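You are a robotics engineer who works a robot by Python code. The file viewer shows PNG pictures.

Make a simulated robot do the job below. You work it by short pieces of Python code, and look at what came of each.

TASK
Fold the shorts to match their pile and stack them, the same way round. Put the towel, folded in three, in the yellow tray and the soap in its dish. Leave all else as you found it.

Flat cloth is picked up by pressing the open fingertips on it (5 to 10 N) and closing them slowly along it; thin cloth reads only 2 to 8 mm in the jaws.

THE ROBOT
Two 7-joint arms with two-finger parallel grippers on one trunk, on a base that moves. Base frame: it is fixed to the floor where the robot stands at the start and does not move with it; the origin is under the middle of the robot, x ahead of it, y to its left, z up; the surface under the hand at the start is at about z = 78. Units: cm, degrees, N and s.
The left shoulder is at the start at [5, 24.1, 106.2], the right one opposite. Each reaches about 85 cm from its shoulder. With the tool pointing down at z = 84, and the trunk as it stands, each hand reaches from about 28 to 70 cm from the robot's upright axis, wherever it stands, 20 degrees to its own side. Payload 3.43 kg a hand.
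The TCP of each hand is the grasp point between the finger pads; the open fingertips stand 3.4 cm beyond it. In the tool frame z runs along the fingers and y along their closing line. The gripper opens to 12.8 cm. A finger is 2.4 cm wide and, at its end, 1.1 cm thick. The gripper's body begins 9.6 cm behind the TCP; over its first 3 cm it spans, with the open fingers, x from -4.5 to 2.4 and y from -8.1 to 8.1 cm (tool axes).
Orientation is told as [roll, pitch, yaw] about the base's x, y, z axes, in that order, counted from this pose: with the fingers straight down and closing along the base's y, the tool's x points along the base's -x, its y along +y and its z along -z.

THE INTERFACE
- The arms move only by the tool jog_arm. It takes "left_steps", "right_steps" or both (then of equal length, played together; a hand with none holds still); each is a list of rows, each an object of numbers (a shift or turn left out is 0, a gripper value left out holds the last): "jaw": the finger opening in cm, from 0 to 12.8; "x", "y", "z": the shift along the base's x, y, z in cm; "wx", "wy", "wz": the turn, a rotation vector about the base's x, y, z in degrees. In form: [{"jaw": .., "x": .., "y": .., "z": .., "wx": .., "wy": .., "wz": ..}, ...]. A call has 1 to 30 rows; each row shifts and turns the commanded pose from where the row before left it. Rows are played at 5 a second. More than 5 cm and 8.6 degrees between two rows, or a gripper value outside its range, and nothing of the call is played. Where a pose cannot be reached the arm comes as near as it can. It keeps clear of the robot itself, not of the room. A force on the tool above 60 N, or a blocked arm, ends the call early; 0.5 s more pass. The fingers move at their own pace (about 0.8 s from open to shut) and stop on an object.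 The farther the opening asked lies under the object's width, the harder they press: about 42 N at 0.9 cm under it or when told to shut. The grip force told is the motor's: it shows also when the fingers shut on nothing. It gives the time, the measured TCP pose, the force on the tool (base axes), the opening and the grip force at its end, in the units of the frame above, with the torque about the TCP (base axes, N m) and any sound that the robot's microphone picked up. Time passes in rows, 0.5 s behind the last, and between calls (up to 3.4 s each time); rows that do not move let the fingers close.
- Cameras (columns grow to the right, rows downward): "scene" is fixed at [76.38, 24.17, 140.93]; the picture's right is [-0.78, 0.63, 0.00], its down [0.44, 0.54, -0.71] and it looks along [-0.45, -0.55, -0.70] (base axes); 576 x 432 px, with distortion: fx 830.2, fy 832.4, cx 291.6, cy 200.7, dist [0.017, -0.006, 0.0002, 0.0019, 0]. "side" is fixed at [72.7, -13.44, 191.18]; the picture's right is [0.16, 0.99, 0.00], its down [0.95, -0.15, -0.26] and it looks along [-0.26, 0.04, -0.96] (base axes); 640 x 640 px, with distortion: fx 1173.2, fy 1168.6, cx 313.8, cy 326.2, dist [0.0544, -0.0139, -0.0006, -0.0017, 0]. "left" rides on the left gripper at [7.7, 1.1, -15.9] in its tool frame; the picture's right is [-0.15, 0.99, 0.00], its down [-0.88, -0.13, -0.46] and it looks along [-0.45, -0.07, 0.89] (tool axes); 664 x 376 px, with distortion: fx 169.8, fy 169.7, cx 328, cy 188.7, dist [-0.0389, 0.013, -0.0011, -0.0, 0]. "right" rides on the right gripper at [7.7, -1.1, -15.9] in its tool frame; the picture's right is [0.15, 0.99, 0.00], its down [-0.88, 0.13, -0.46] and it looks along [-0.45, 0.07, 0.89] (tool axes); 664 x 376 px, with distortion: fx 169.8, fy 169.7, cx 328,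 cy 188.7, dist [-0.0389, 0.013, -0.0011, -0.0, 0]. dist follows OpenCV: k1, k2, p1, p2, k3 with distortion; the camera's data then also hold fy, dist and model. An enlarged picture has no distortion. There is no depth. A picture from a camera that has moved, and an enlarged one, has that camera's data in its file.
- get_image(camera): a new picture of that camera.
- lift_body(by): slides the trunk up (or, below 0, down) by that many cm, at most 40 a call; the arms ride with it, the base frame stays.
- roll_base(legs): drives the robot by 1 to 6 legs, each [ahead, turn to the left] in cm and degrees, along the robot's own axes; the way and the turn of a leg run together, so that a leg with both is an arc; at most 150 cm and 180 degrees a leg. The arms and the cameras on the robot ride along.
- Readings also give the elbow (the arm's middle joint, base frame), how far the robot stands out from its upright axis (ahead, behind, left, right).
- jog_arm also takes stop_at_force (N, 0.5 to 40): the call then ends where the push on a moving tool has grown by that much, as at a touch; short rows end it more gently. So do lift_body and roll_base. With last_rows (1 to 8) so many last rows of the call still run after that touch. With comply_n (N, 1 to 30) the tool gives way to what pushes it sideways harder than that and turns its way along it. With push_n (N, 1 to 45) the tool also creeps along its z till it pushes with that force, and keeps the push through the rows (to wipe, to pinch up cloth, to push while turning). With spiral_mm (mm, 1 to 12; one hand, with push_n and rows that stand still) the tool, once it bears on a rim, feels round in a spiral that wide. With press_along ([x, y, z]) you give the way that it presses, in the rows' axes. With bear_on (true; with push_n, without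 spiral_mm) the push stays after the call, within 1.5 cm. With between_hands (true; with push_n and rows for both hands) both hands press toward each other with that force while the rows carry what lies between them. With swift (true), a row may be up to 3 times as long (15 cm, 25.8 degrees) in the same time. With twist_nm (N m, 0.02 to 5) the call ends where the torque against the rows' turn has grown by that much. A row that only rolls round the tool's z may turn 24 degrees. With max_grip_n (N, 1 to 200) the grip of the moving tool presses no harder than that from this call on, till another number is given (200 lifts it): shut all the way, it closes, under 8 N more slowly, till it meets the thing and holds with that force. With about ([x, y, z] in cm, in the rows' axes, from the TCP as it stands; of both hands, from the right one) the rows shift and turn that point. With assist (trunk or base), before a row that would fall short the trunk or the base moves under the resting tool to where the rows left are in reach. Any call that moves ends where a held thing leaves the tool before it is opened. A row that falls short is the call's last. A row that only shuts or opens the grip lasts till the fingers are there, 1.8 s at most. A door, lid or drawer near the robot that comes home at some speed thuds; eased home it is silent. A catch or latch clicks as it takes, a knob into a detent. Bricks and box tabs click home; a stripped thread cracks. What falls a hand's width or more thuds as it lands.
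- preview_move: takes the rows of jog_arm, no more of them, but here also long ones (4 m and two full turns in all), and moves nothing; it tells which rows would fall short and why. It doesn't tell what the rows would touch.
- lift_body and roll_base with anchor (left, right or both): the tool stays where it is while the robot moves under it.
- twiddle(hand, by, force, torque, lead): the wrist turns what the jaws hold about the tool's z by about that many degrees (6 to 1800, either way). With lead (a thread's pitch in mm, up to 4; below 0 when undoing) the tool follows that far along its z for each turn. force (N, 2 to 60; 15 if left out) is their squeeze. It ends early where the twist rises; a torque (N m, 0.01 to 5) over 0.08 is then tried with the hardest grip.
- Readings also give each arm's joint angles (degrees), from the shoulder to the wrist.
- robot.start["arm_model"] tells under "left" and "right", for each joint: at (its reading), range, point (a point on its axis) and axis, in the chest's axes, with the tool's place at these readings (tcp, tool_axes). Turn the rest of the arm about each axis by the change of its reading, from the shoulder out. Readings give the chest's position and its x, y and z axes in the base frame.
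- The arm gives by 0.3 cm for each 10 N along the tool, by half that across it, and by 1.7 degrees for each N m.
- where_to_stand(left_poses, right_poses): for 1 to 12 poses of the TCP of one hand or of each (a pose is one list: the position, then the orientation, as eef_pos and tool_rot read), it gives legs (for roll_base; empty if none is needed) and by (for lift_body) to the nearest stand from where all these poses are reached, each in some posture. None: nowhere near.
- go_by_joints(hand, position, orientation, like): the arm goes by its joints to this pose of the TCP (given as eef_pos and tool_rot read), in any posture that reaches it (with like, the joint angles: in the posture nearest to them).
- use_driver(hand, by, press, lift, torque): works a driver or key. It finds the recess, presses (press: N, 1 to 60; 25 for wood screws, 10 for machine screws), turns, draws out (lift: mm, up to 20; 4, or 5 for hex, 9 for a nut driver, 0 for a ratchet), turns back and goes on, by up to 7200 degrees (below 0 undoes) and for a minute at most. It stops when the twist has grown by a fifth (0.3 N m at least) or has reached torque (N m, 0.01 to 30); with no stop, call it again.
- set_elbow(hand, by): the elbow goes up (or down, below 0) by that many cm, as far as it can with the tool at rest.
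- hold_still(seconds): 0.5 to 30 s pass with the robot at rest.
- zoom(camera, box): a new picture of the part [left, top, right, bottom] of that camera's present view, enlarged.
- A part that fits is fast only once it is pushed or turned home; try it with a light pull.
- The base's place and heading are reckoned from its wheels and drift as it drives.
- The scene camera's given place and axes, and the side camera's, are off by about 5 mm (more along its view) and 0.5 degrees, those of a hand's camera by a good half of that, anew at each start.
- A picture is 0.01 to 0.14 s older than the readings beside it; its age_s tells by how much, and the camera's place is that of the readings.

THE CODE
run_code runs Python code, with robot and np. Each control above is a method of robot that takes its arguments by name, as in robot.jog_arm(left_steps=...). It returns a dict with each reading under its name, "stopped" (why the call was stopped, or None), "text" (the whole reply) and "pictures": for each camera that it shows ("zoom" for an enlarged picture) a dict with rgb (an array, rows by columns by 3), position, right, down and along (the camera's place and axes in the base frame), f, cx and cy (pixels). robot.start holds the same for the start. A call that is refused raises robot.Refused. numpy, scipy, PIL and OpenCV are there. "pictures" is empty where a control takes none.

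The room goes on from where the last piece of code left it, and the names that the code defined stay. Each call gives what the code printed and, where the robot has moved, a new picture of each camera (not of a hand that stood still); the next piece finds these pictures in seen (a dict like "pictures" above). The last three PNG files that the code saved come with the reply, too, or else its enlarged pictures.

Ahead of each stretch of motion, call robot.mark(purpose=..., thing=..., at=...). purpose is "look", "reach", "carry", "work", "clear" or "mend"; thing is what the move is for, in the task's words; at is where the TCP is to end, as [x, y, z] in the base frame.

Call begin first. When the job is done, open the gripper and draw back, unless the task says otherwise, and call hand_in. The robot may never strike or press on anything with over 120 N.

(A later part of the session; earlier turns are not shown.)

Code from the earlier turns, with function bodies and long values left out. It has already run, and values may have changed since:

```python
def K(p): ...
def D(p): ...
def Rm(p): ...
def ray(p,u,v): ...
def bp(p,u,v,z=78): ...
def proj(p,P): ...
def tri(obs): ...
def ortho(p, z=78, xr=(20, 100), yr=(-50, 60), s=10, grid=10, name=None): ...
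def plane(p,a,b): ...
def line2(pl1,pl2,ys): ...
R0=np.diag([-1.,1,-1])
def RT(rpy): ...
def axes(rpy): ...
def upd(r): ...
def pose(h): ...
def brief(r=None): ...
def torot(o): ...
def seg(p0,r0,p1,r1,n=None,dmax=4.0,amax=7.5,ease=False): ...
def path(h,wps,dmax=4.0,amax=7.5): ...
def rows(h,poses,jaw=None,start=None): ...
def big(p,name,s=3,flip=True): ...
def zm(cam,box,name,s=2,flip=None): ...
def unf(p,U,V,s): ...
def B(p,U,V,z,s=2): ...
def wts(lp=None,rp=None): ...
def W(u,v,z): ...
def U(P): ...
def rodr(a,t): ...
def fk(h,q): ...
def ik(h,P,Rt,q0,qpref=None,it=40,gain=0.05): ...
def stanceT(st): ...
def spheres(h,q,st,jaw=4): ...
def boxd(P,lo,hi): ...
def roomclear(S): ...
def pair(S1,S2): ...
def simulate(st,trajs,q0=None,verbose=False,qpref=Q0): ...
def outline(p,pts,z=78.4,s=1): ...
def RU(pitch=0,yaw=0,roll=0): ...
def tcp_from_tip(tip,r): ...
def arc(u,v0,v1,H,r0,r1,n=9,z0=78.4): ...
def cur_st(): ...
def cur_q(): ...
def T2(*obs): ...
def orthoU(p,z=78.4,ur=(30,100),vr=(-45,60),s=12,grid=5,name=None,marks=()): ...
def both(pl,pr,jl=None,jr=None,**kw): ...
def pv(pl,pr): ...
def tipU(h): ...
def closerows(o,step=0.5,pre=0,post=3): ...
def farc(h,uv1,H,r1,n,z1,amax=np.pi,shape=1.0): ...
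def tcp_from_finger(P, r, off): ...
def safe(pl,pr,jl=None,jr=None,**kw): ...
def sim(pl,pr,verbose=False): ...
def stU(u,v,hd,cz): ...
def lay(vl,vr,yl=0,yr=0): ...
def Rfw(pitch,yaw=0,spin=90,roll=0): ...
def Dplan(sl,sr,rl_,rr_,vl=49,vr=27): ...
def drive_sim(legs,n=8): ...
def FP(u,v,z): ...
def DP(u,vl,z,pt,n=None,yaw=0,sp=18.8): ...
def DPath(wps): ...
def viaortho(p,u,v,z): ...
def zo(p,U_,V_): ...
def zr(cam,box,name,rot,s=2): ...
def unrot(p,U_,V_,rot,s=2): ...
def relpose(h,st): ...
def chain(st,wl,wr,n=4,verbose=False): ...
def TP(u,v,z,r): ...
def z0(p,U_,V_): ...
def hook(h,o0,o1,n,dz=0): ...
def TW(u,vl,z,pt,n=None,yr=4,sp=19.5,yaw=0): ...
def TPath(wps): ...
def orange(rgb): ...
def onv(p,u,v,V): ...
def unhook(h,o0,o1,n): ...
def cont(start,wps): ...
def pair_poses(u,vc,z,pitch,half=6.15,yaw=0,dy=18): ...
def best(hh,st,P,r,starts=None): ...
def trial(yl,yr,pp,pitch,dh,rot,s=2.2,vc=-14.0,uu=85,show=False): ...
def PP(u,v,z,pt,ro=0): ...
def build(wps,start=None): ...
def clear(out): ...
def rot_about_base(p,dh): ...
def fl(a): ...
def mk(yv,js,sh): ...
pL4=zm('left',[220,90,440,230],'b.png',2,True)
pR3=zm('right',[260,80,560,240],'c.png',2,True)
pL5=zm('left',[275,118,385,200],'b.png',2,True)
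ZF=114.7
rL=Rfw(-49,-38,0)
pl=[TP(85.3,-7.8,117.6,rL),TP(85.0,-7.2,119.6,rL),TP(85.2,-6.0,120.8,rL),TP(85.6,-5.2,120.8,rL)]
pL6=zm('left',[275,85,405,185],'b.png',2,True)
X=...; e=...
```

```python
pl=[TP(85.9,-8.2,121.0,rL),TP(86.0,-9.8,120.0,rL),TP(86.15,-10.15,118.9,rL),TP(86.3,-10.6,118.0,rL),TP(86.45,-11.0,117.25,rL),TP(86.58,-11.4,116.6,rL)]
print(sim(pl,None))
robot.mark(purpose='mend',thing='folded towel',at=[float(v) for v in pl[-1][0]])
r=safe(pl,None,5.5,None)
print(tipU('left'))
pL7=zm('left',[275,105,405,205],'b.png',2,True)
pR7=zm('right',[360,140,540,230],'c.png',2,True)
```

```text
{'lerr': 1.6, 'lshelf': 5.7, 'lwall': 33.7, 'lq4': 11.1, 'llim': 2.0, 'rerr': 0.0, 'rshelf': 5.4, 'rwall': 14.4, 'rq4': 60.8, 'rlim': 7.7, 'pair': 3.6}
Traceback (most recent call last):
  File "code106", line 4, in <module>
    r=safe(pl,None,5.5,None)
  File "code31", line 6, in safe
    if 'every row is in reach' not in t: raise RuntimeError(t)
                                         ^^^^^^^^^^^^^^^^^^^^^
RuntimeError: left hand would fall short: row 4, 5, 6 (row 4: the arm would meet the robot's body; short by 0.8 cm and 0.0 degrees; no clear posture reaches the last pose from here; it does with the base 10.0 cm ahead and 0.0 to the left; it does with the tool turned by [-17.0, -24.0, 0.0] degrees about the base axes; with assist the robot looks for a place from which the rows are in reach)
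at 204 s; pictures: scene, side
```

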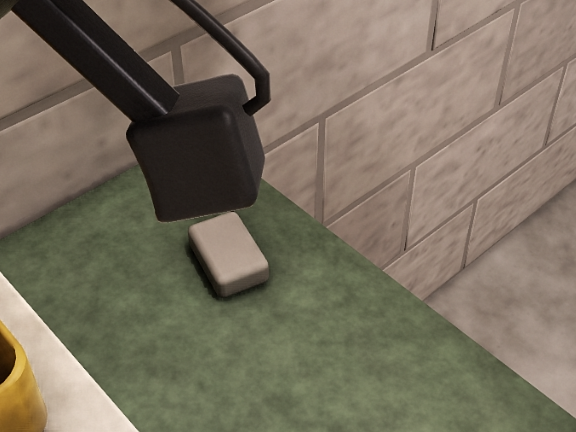

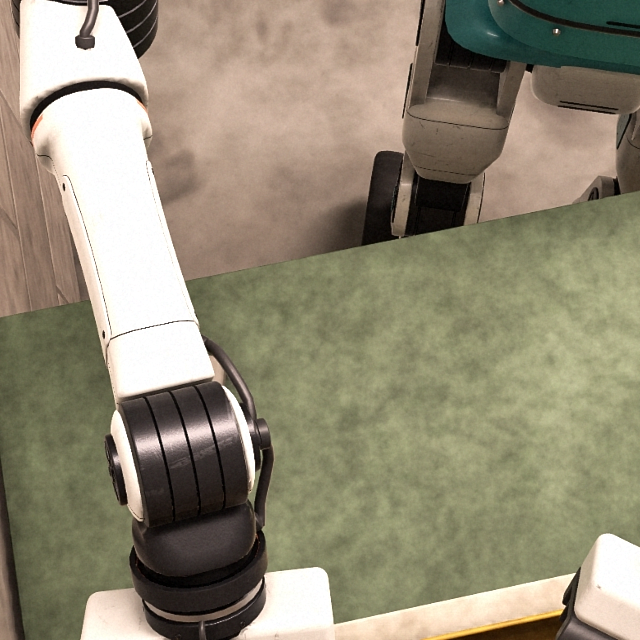

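```python
def clear(out):
    res={}
    for hh,L in out.items():
        for nm,lo,hi in (('rim',(74.8,-42,113),(75.8,3,118.3)),('lrim',(74.8,2,113),(105,3,118.3)),('pile',(73,20,113),(102,53,119.5)),('dish',(87,6,113),(100,17.5,116.2))):
            res[hh[0]+nm]=round(float(min((boxd(U(l[3][:,:3]),lo,hi)-l[3][:,3]).min() for l in L)),1)
    return res
def mkpath(pt,yw,w):
    r_=Rfw(pt,yw,0); f=np.array([np.cos(np.radians(yw)),np.sin(np.radians(yw))]); yv=np.array([-f[1],f[0]])
    c=np.array([88.0,-8.3])+1.2*np.cos(np.radians(pt))*f-(w/2+0.55)*yv
    z0=115.45+1.2*abs(np.sin(np.radians(pt)))
    r1=Rfw((pt-49)/2,(yw-38)/2,0)
    pl=[TP(85.9,-8.0,121.0,r1)]+[TP(c[0]+a,c[1]+b,z0+dz,r_) for a,b,dz in [(-0.58,1.6,3.6),(-0.43,1.25,2.55),(-0.28,0.8,1.65),(-0.13,0.4,0.9),(0,0,0.25)]]
    end=TP(c[0]+2.25*yv[0],c[1]+2.25*yv[1],z0,r_)
    return pl,end
for pt,yw,w in [(-53,-40,5.5),(-55,-40,5.5),(-54,-42,5.0)]:
    pl,end=mkpath(pt,yw,w)
    res,out=simulate(cur_st(),{'left':pl+[end],'right':[pose('right')]*7},q0=cur_q(),qpref=None)
    print(pt,yw,w,res,clear(out),pv(pl+[end],None)[:150])
```

```text
-53 -40 5.5 {'lerr': 0.0, 'lshelf': 5.1, 'lwall': 34.3, 'lq4': 34.8, 'llim': 12.6, 'rerr': 0.0, 'rshelf': 5.4, 'rwall': 14.4, 'rq4': 60.8, 'rlim': 7.7, 'pair': 4.1} {'lrim': 2.4, 'llrim': 2.4, 'lpile': 10.1, 'ldish': 8.5, 'rrim': 1.3, 'rlrim': 18.0, 'rpile': 34.7, 'rdish': 26.5} every row is in reach
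-55 -40 5.5 {'lerr': 0.0, 'lshelf': 4.9, 'lwall': 34.6, 'lq4': 40.0, 'llim': 14.8, 'rerr': 0.0, 'rshelf': 5.4, 'rwall': 14.4, 'rq4': 60.8, 'rlim': 7.7, 'pair': 4.3} {'lrim': 2.0, 'llrim': 2.0, 'lpile': 9.8, 'ldish': 8.2, 'rrim': 1.3, 'rlrim': 18.0, 'rpile': 34.7, 'rdish': 26.5} every row is in reach
-54 -42 5.0 {'lerr': 0.0, 'lshelf': 5.0, 'lwall': 34.9, 'lq4': 39.0, 'llim': 15.5, 'rerr': 0.0, 'rshelf': 5.4, 'rwall': 14.4, 'rq4': 60.8, 'rlim': 7.7, 'pair': 4.9} {'lrim': 2.2, 'llrim': 2.2, 'lpile': 9.5, 'ldish': 8.0, 'rrim': 1.3, 'rlrim': 18.0, 'rpile': 34.7, 'rdish': 26.5} every row is in reach
at 204 s; pictures: scene, side
```

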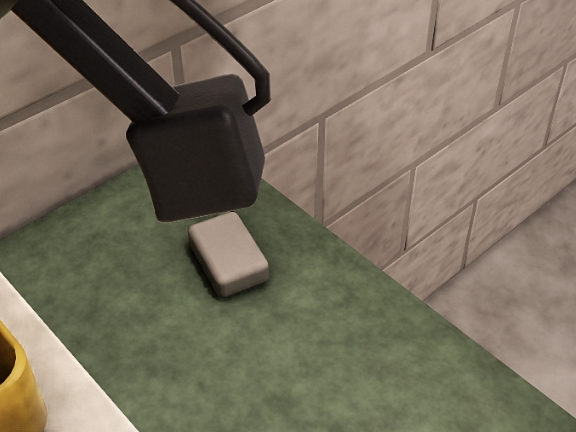

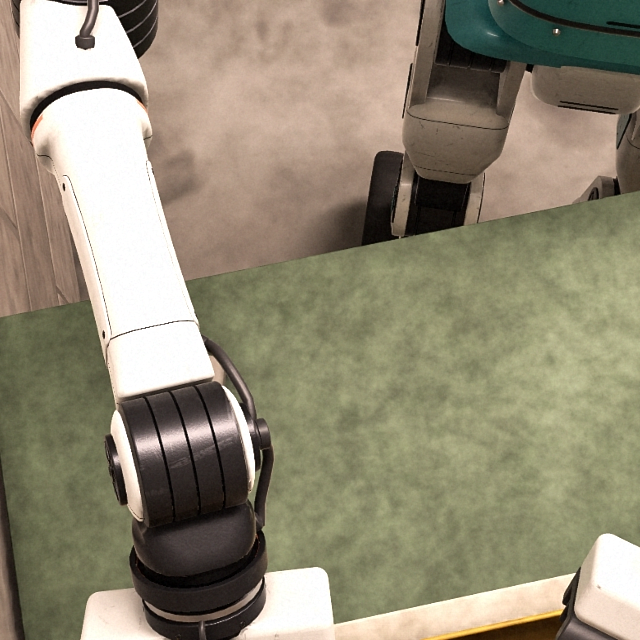

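```python
pl,end=mkpath(-53,-40,5.5)
robot.mark(purpose='mend',thing='folded towel',at=[float(v) for v in end[0]])
r=safe(pl,None,5.5,None)
print(tipU('left'))
pL7=zm('left',[275,105,405,205],'b.png',2,True)
pR7=zm('right',[360,140,540,230],'c.png',2,True)
```

```text
t=205.2 stopped=None base=[16.37, 25.51, -17.2] chest=[16.24, 25.87, 121.77] out=[80.0, 28.0, 30.0, 46.0]
  left: [84.68, -5.44, 118.74] [0.1, -52.8, -37.4] F=[-0.3, 3.3, 4.8] open=5.54 grip=0.0 elbow=[53.3, 30.9, 130.0] q=[106.9, -11.8, -105.7, 32.3, -90.4, 46.6, -147.8]
  right: [81.55, -18.95, 118.61] [0.2, -49.5, -2.4] F=[-1.6, 1.8, 3.3] open=5.71 grip=0.0 elbow=[34.1, -21.0, 129.1] q=[106.3, 33.0, -97.2, 59.6, -90.2, 50.1, -165.3]
  >> left joints allow a turn about the tool's z of: [20.0, -320.0] | stops so far: 1
[ 86.39 -11.31 116.68]
at 205 s; pictures: scene, left, side, b.png, c.png
```

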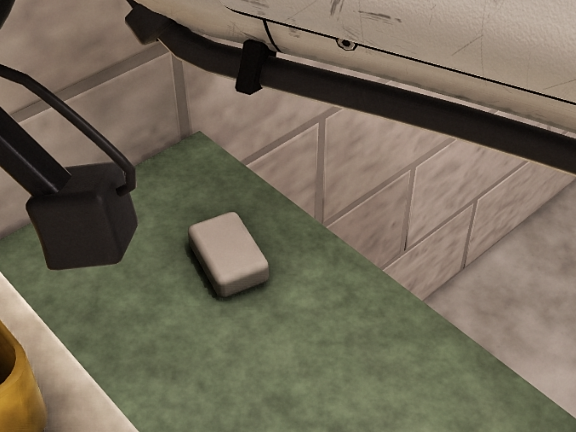

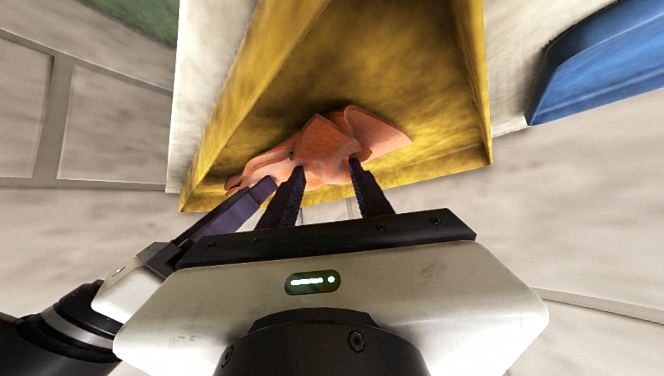

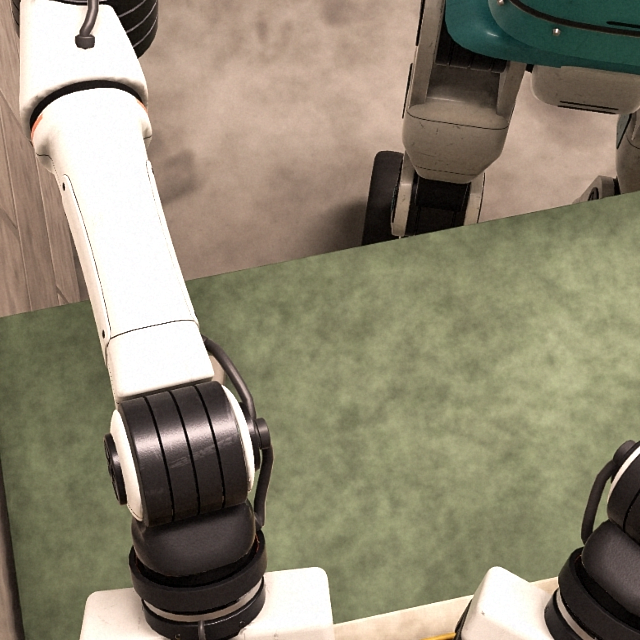

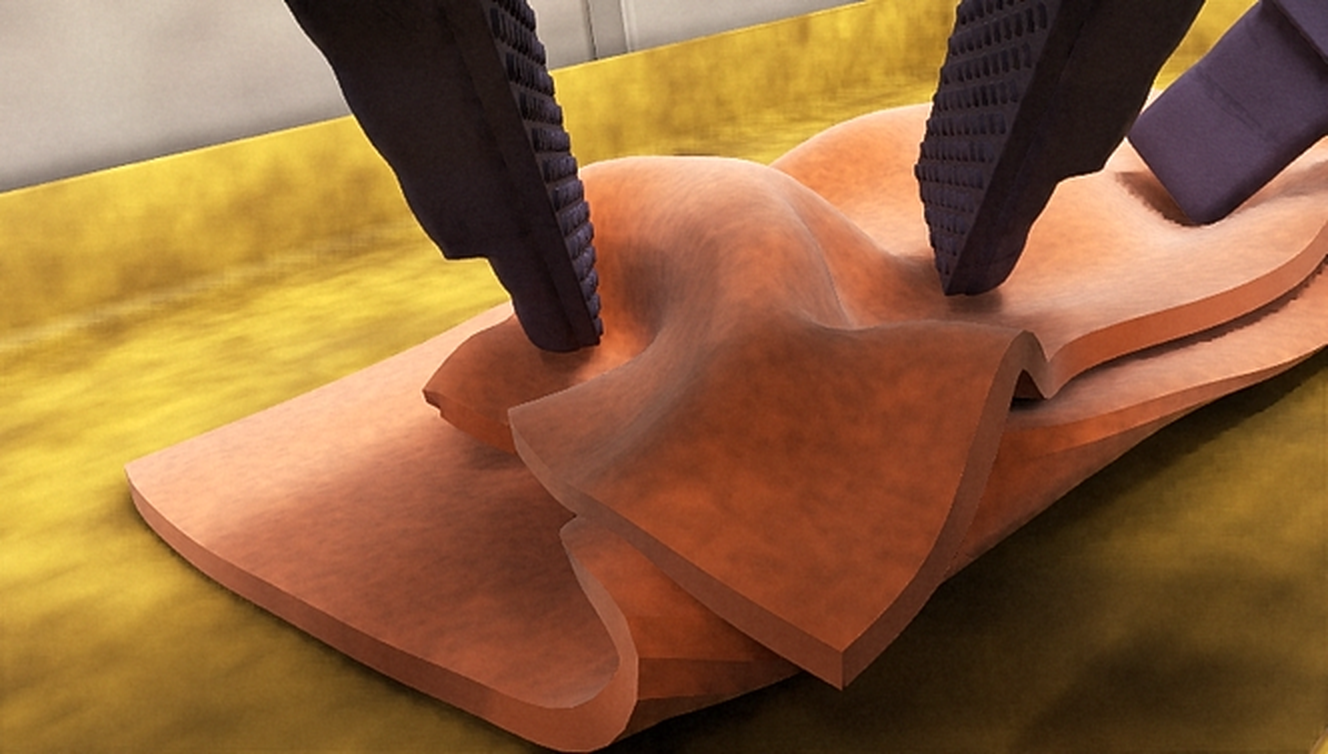

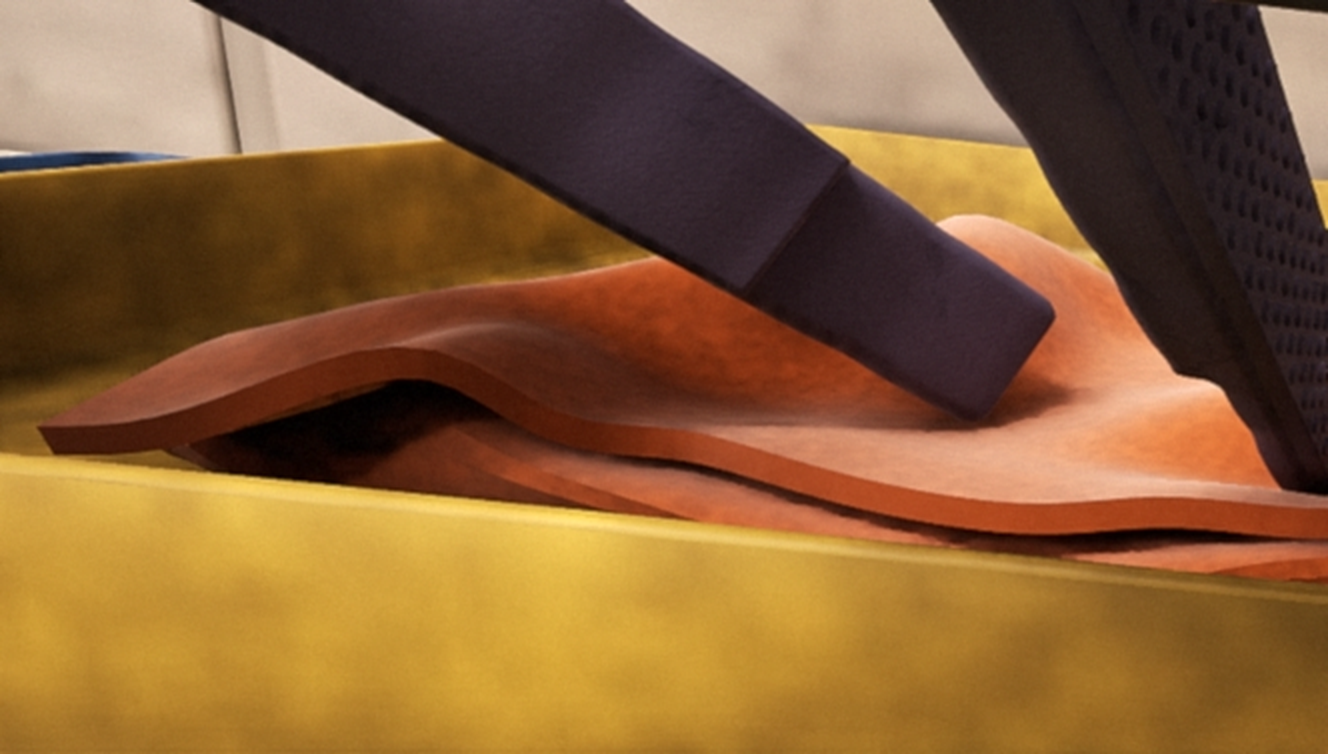

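```python
yL=(pose('left')[1].as_matrix()@R0)[:,1]; yL[2]=0
jL=[None]*3+[6.1,6.7,7.3,7.9,8.5,9.1,9.7,10.3,10.3,10.3]
sL=[0]*3+[0.15,0.3,0.3,0.3,0.3,0.3,0.3,0.3,0.15,0]
Ls=mk(yL,jL,sL)
t=robot.preview_move(left_steps=Ls)['text']; print(t[:200]); assert 'every row' in t
r=robot.jog_arm(left_steps=Ls,push_n=6,press_along=[0,0,-1]); brief(r)
print(tipU('left'),tipU('right'))
pL7=zm('left',[235,95,425,215],'b.png',2,True)
pR7=zm('right',[360,140,540,230],'c.png',2,True)
```

```text
every row is in reach
t=208.1 stopped=None base=[16.37, 25.51, -17.2] chest=[16.25, 25.85, 121.76] out=[81.0, 28.0, 30.0, 46.0]
  left: [86.07, -3.55, 118.57] [0.2, -53.1, -37.4] F=[-0.6, 2.6, 3.5] open=10.29 grip=0.2 elbow=[54.4, 32.7, 130.1] q=[107.0, -7.9, -105.9, 35.8, -90.8, 45.4, -147.9]
  right: [81.55, -18.95, 118.6] [0.2, -49.5, -2.5] F=[-1.3, 2.2, 3.9] open=5.73 grip=0.1 elbow=[34.1, -21.0, 129.1] q=[106.3, 33.0, -97.2, 59.6, -90.2, 50.1, -165.3]
  >> left joints allow a turn about the tool's z of: [20.0, -320.0] | stops so far: 1
[ 87.88  -9.5  116.53] [ 83.1  -23.14 116.39]
at 208 s; pictures: scene, left, side, b.png, c.png
```

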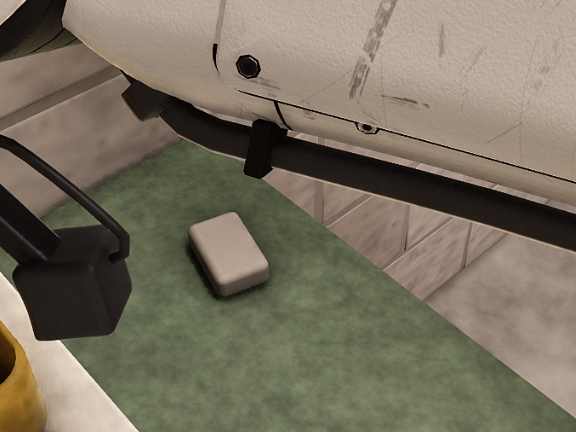

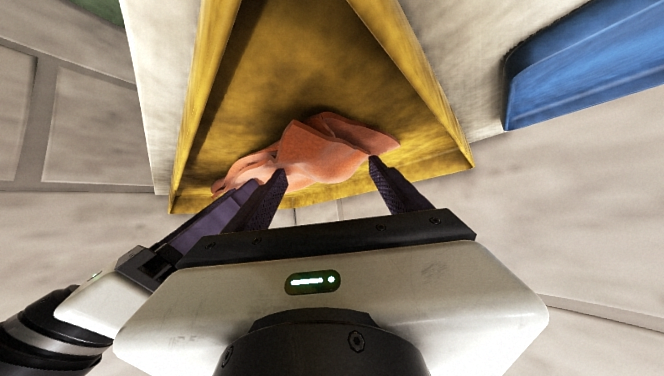

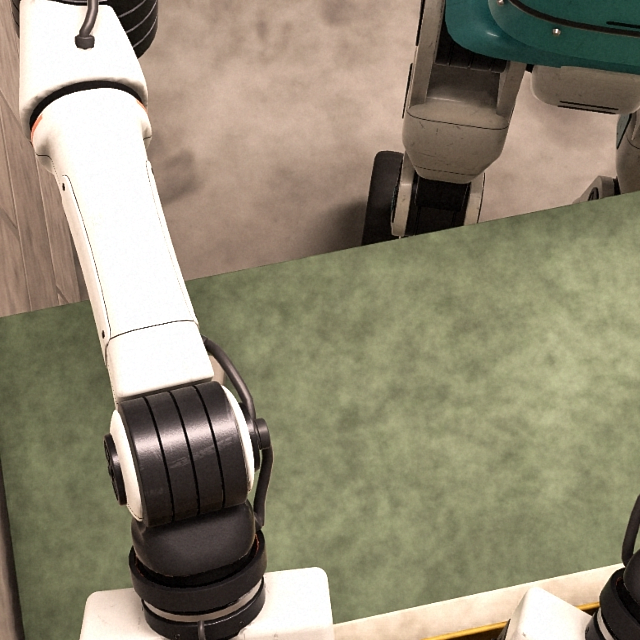

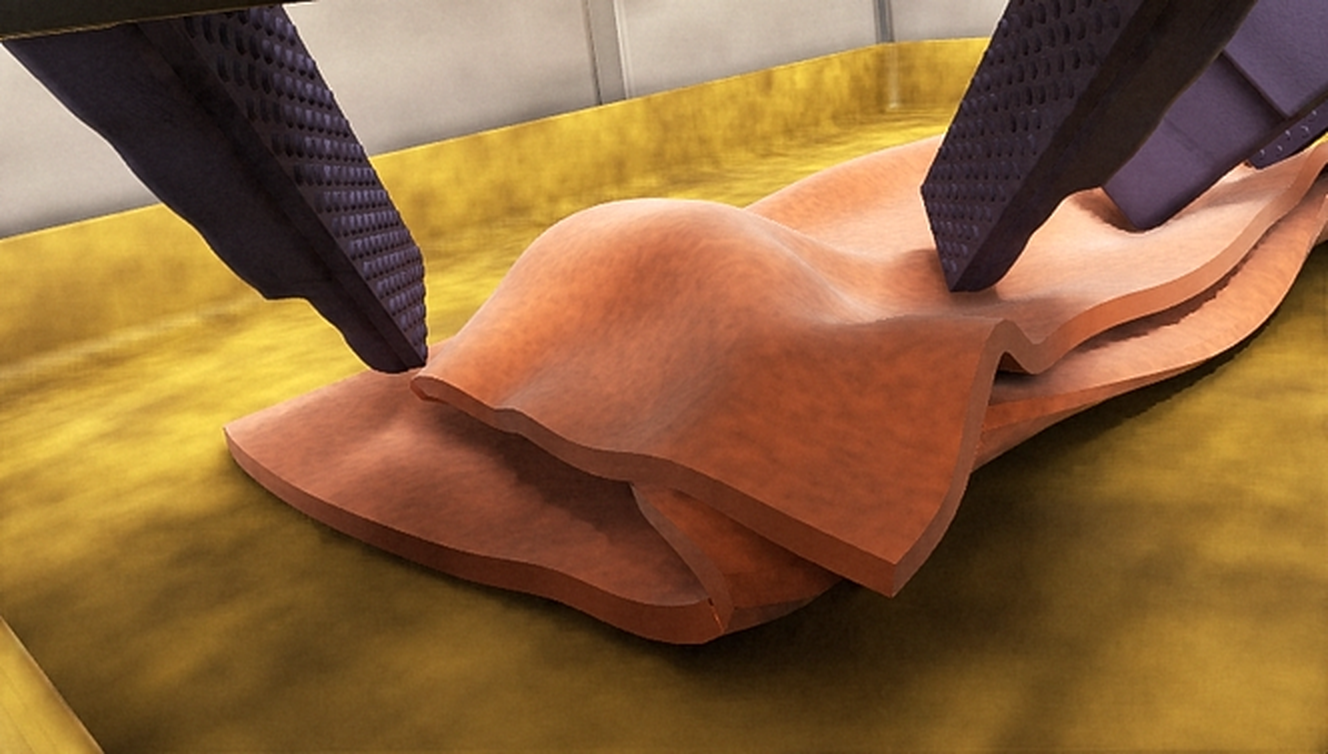

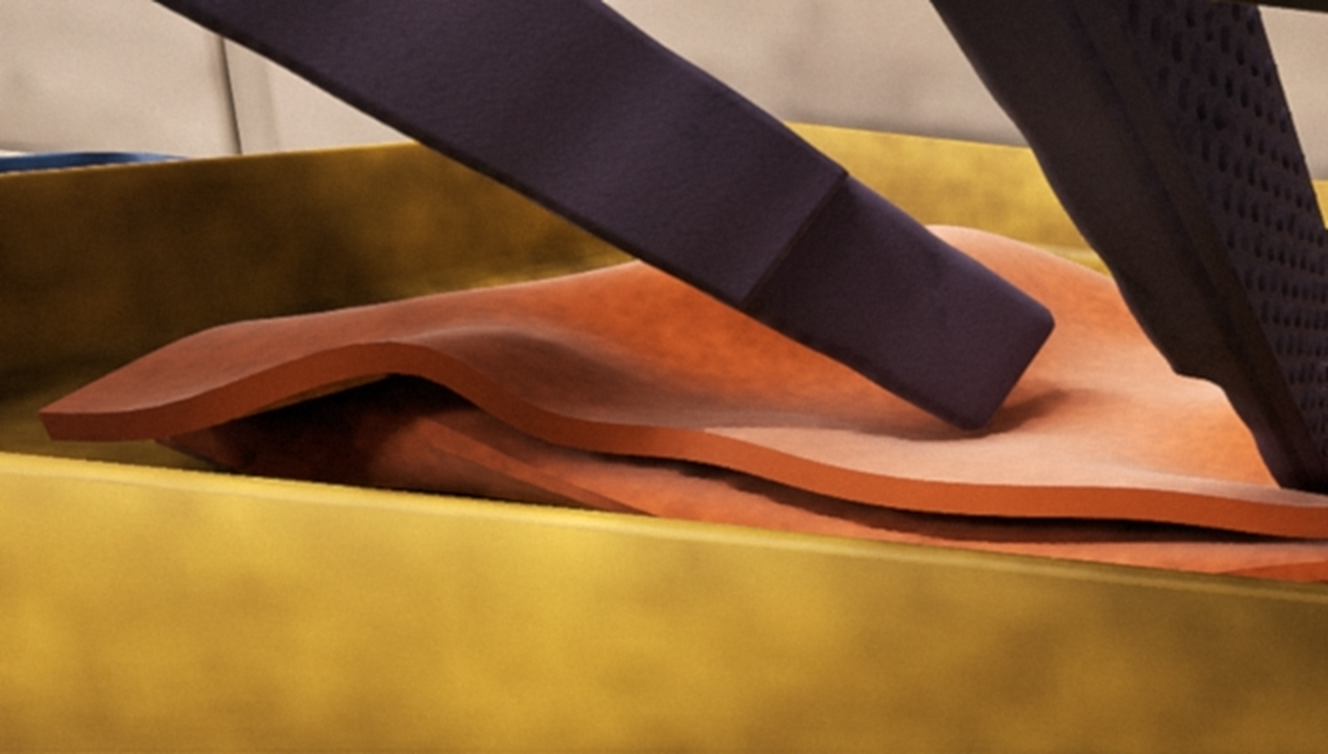

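```python
for nm,a,z_ in [('bottom corner',(226,430),114.9),('upper corner',(412,378),115.8),('upper corner',(412,378),115.4),('edge mid',(510,412),115.8),('edge 2',(650,455),116.0),('top front corner',(893,565),116.2),('front fold foot',(700,643),114.6),('outer finger',(400,372),115.55),('inner finger',(975,290),115.55)]:
    print(nm,z_,np.round(U(bp(pL7,*fl(a),z_)),1))
X,e=tri([(pL7,*fl((655,199))),(pR7,*fl((965,227)))]); print('hump',np.round(U(X),1),e)
X,e=tri([(pL7,*fl((893,565))),(pR7,*fl((40,412)))]); print('top front corner',np.round(U(X),1),e)
pL8=zm('left',[320,115,410,170],'b.png',2,True)
```

```text
bottom corner 114.9 [ 92.5  -2.  114.9]
upper corner 115.8 [ 89.2  -4.1 115.8]
upper corner 115.4 [ 90.2  -4.7 115.4]
edge mid 115.8 [ 86.3  -4.1 115.8]
edge 2 116.0 [ 83.  -4. 116.]
top front corner 116.2 [ 78.9  -3.3 116.2]
front fold foot 114.6 [ 81.3  -2.9 114.6]
outer finger 115.55 [ 90.3  -4.5 115.5]
inner finger 115.55 [ 83.3 -12.8 115.5]
hump [ 89.1 -10.1 117.9] [0.31, 0.31]
top front corner [ 78.6  -3.  116.4] [0.04, 0.04]
at 208 s; pictures: b.png
```

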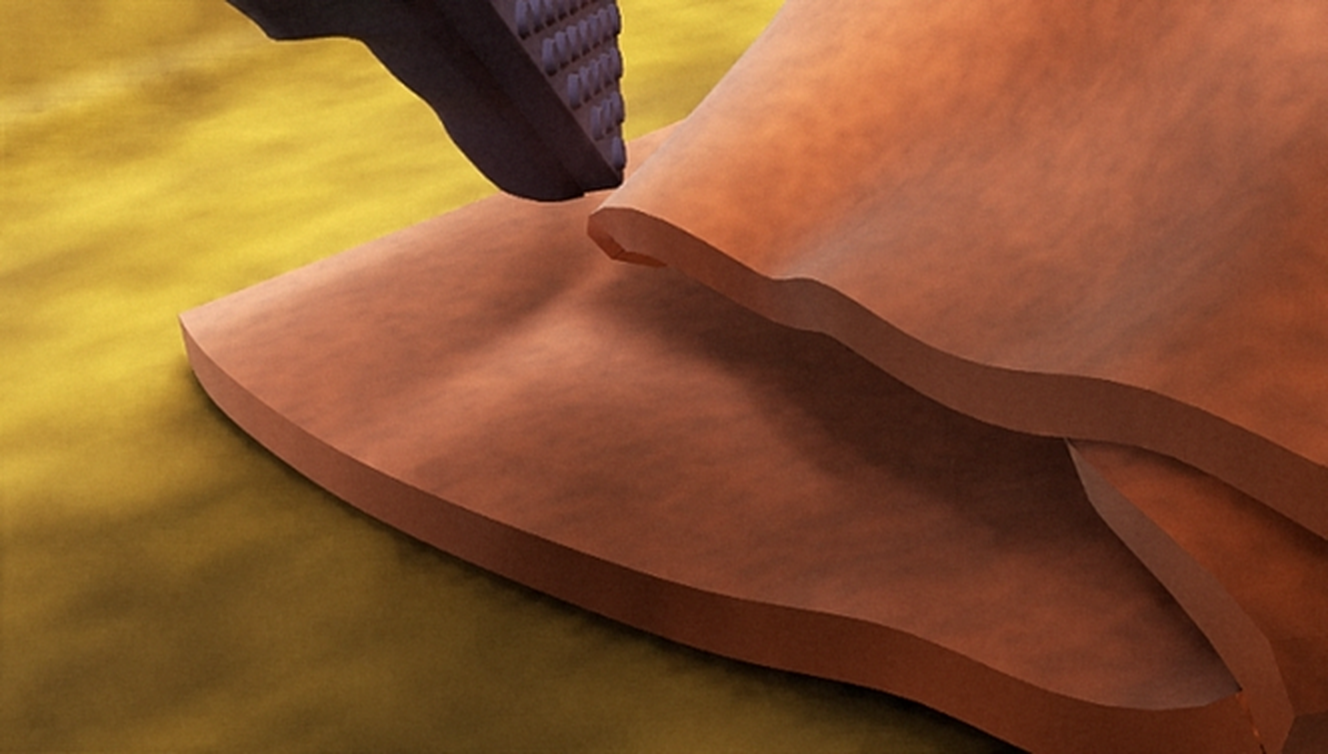

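```python
rP=Rfw(-56,-40,7)
r1=Rfw(-54,-40,2); r2=Rfw(-55,-40,5)
pl=[TP(87.9,-9.3,118.0,r1),TP(88.3,-8.4,120.0,r2),TP(89.2,-7.0,120.4,rP),TP(90.1,-6.0,119.6,rP),TP(90.3,-6.0,118.2,rP),TP(90.35,-6.1,117.2,rP),TP(90.35,-6.1,116.65,rP)]
J=[10.3,8.0,4.5,3.0,3.0,3.0,3.0]
ext=[TP(89.5,-7.1,116.6,rP),TP(91.5,-6.1,117.6,rP),TP(93.9,-4.9,117.0,rP)]
res,out=simulate(cur_st(),{'left':pl+ext,'right':[pose('right')]*10},q0=cur_q(),qpref=None); print(res,clear(out),pv(pl+ext,None)[:200])
m=rP.as_matrix()@R0; print(U(m[:,1]))
```

```text
{'lerr': 0.0, 'lshelf': 5.0, 'lwall': 36.4, 'lq4': 33.4, 'llim': 16.7, 'rerr': 0.0, 'rshelf': 5.3, 'rwall': 14.3, 'rq4': 61.0, 'rlim': 8.1, 'pair': 6.4} {'lrim': 2.5, 'llrim': 2.2, 'lpile': 7.0, 'ldish': 5.4, 'rrim': 1.3, 'rlrim': 18.0, 'rpile': 34.7, 'rdish': 26.5} every row is in reach
[ 0.58579161  0.80413946 -0.10103426]
at 208 s; pictures: scene, side
```

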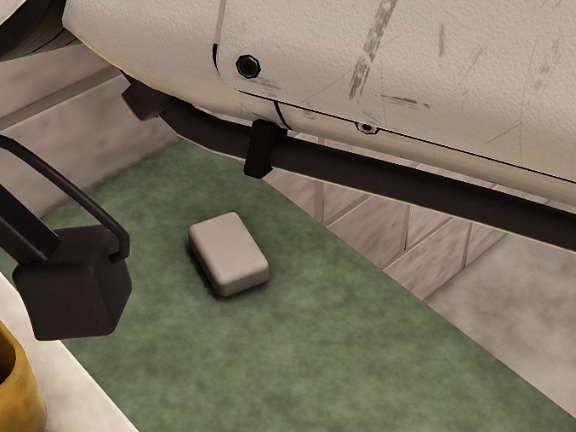

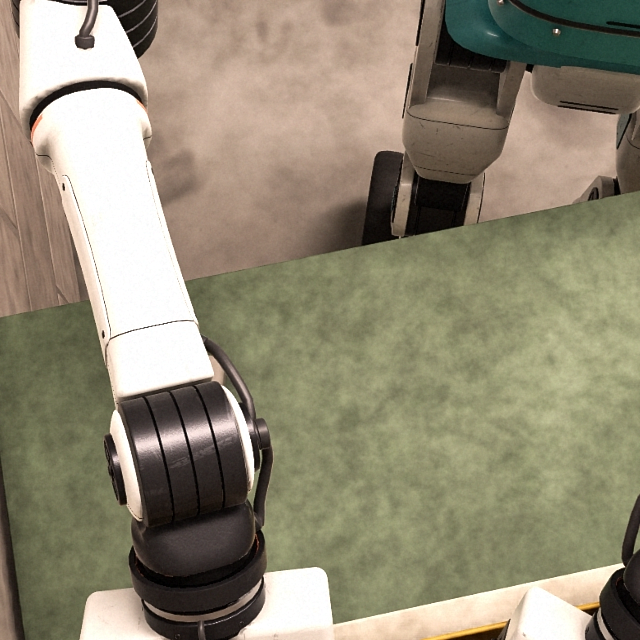

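```python
robot.mark(purpose='mend',thing='folded towel',at=[float(v) for v in pl[-1][0]])
r=safe(pl,None,J,None)
print(tipU('left'))
pL7=zm('left',[270,105,390,190],'b.png',2,True)
pR7=zm('right',[360,140,540,230],'c.png',2,True)
```

```text
t=209.7 stopped=None base=[16.37, 25.51, -17.2] chest=[16.25, 25.86, 121.77] out=[80.0, 28.0, 30.0, 46.0]
  left: [88.32, 0.03, 118.51] [-10.5, -55.4, -24.5] F=[0.1, 0.8, 3.4] open=2.98 grip=0.3 elbow=[56.2, 36.9, 130.6] q=[107.7, 0.5, -107.6, 45.7, -94.9, 40.5, -136.3]
  right: [81.55, -18.96, 118.61] [0.2, -49.5, -2.4] F=[-1.4, 2.6, 3.6] open=5.73 grip=0.0 elbow=[34.1, -21.0, 129.1] q=[106.3, 33.0, -97.2, 59.6, -90.2, 50.1, -165.3]
  >> left joints allow a turn about the tool's z of: [30.0, -310.0] | stops so far: 1
[ 90.38  -6.1  116.61]
at 210 s; pictures: scene, left, side, b.png, c.png
```

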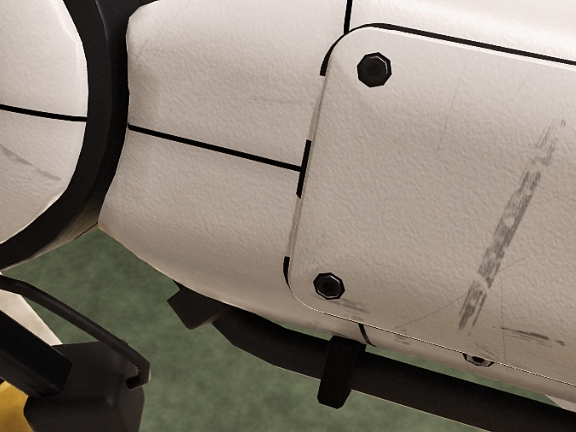

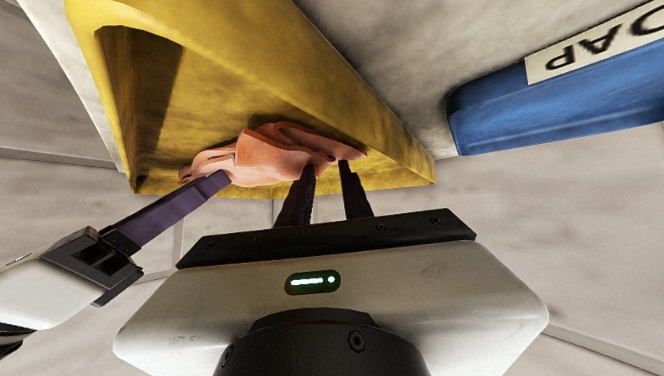

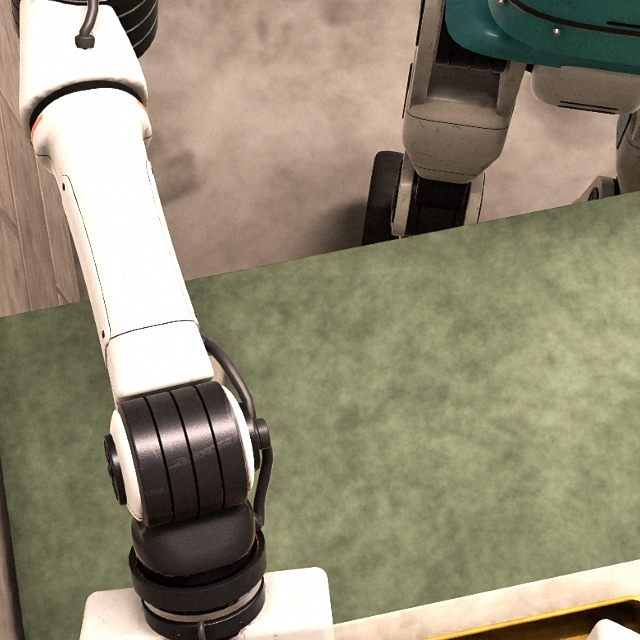

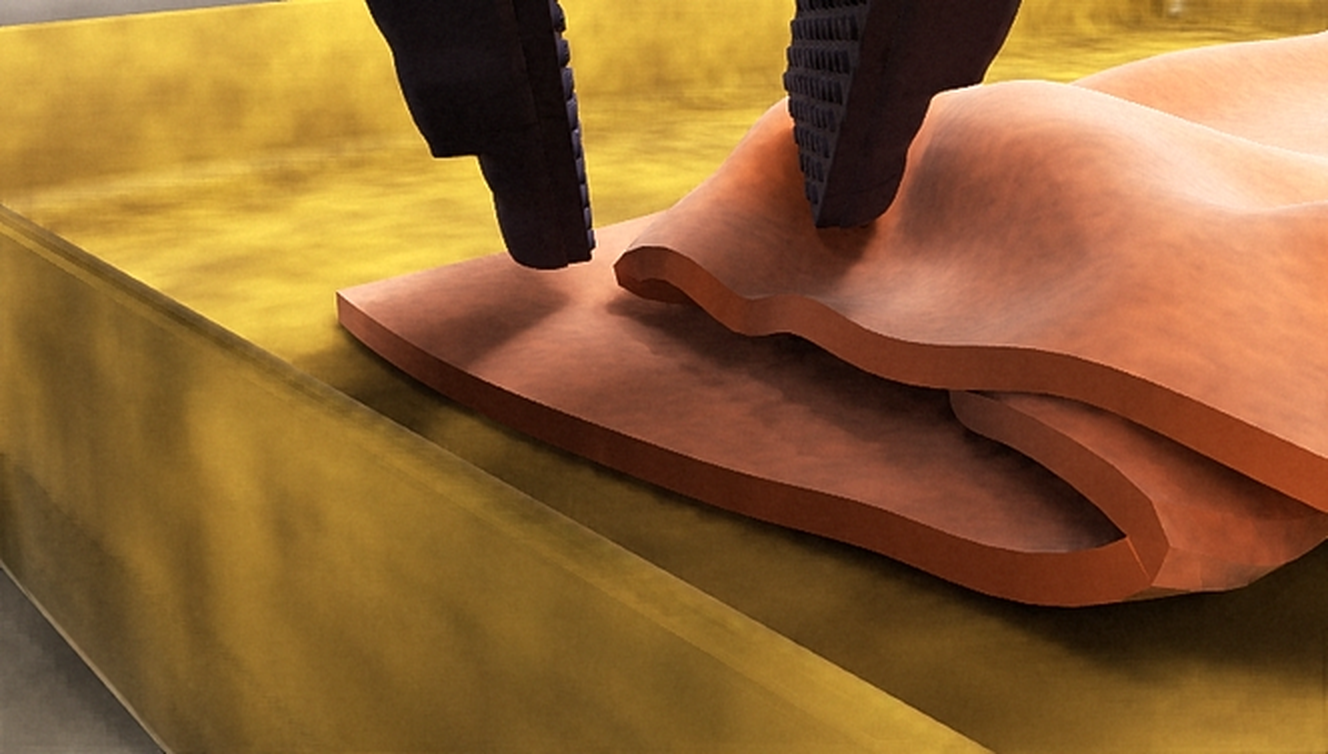

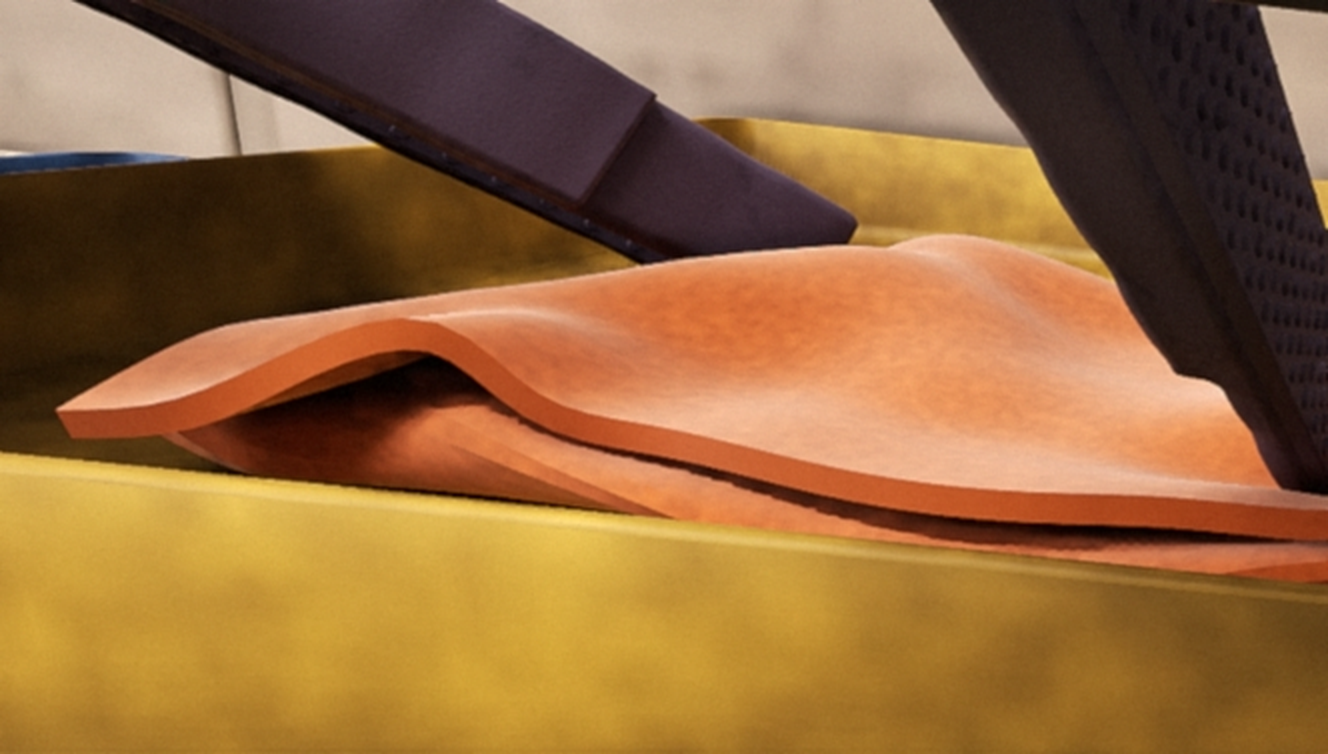

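```python
P,_=pose('left'); yv=(rP.as_matrix()@R0)[:,1]
P1=P+[0,0,-0.3]
ss=[0,0,0.15,0.45,0.75,1.0,1.15,1.2,1.2]
J=[None,None,2.4,1.8,1.3,0,0,0,0]
pl=[(P1-yv*s,rP) for s in ss]
r=safe(pl,None,J,None)
print(tipU('left'))
pL7=zm('left',[270,105,390,190],'b.png',2,True)
```

```text
t=211.6 stopped=None base=[16.37, 25.51, -17.2] chest=[16.23, 25.87, 121.76] out=[80.0, 28.0, 30.0, 46.0]
  left: [87.64, -1.0, 118.49] [-9.7, -55.6, -25.2] F=[2.8, 2.3, 6.0] open=0.4 grip=42.3 elbow=[55.9, 36.0, 130.6] q=[107.8, -1.1, -108.0, 45.1, -95.7, 40.8, -135.0]
  right: [81.54, -18.95, 118.61] [0.2, -49.5, -2.4] F=[-0.9, 2.3, 3.4] open=5.73 grip=0.1 elbow=[34.1, -21.0, 129.1] q=[106.3, 33.0, -97.2, 59.6, -90.2, 50.0, -165.3]
  >> left joints allow a turn about the tool's z of: [30.0, -310.0] | stops so far: 1
[ 89.66  -7.08 116.6 ]
at 212 s; pictures: scene, left, side, b.png
```

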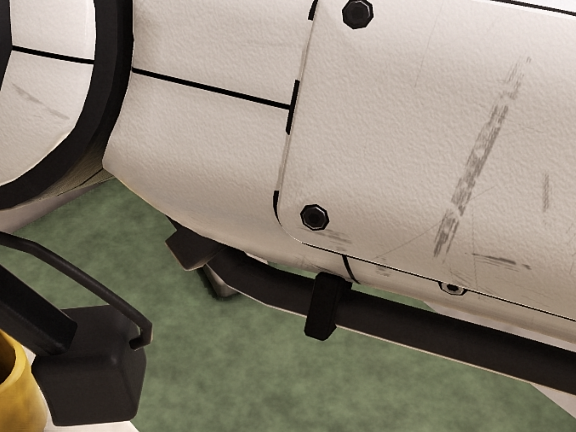

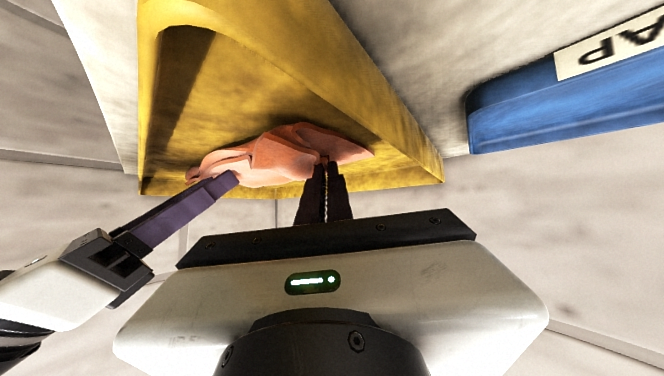

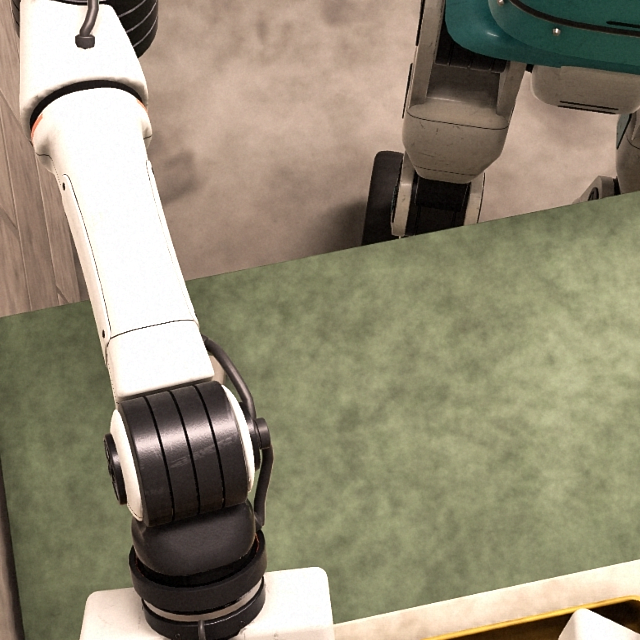

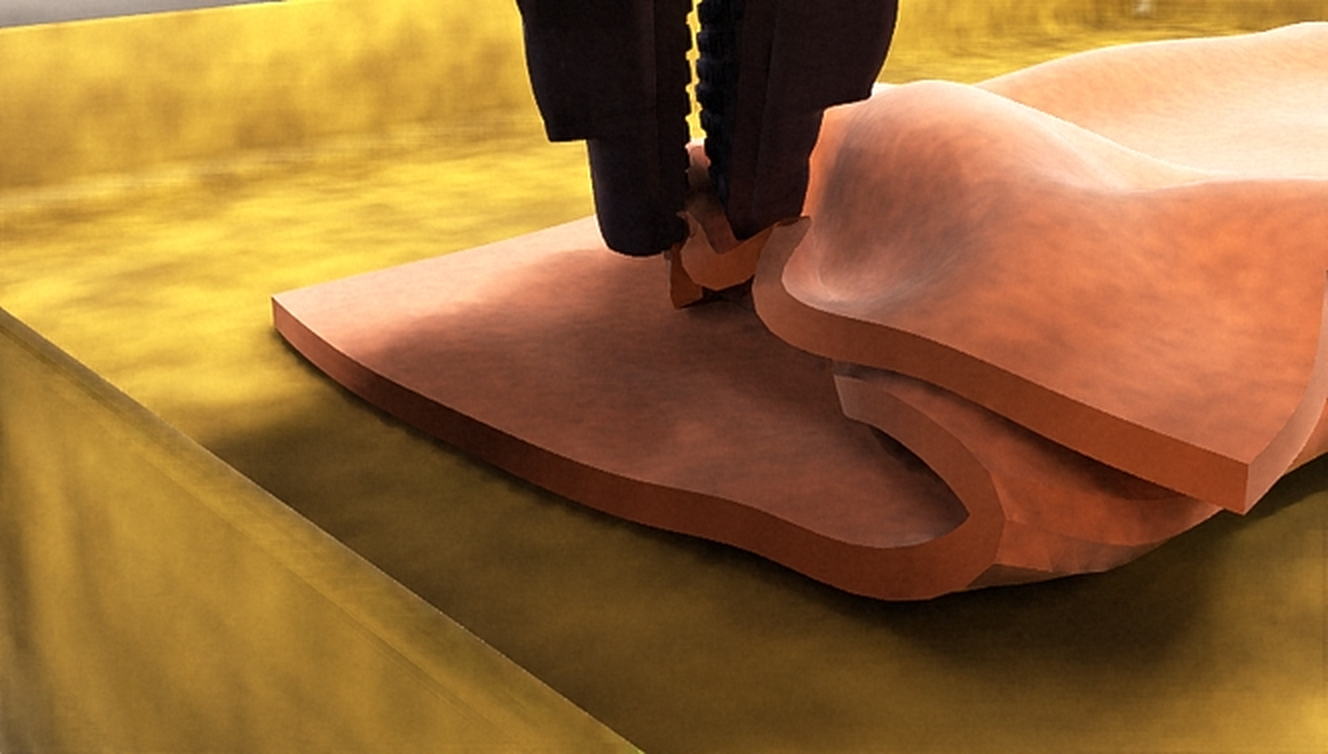

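```python
pl=[TP(89.9,-6.9,117.3,rP),TP(90.6,-6.2,118.0,rP),TP(91.5,-5.3,118.2,rP),TP(92.4,-4.4,118.2,rP),TP(93.2,-3.6,118.0,rP),TP(93.7,-3.1,117.7,rP)]
res,out=simulate(cur_st(),{'left':pl,'right':[pose('right')]*6},q0=cur_q(),qpref=None); print(res,clear(out))
robot.mark(purpose='mend',thing='folded towel',at=[float(v) for v in pl[-1][0]])
r=safe(pl,None)
print(tipU('left'))
pL7=zm('left',[190,95,390,205],'b.png',2,True)
pR7=zm('right',[360,140,540,230],'c.png',2,True)
```

```text
{'lerr': 0.0, 'lshelf': 5.7, 'lwall': 38.9, 'lq4': 41.5, 'llim': 22.5, 'rerr': 0.0, 'rshelf': 5.4, 'rwall': 14.3, 'rq4': 61.0, 'rlim': 7.9, 'pair': 9.4} {'lrim': 2.9, 'llrim': 1.4, 'lpile': 7.0, 'ldish': 5.5, 'rrim': 1.3, 'rlrim': 18.0, 'rpile': 34.7, 'rdish': 26.6}
t=213.3 stopped=None base=[16.37, 25.51, -17.2] chest=[16.24, 25.82, 121.76] out=[82.0, 28.0, 31.0, 46.0]
  left: [91.31, 2.96, 119.44] [-11.2, -54.8, -24.9] F=[-3.8, -3.4, 2.3] open=0.4 grip=42.4 elbow=[56.8, 37.9, 129.7] q=[105.7, 2.8, -103.0, 39.7, -89.3, 41.4, -149.5]
  right: [81.62, -18.78, 118.61] [0.5, -49.6, -2.5] F=[1.0, 4.5, 3.9] open=5.74 grip=0.1 elbow=[34.2, -21.0, 129.1] q=[106.2, 32.9, -97.1, 59.6, -90.1, 49.9, -165.3]
  >> left joints allow a turn about the tool's z of: [20.0, -320.0] | stops so far: 1
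[ 93.45  -3.36 117.52]
at 213 s; pictures: scene, left, side, b.png, c.png
```

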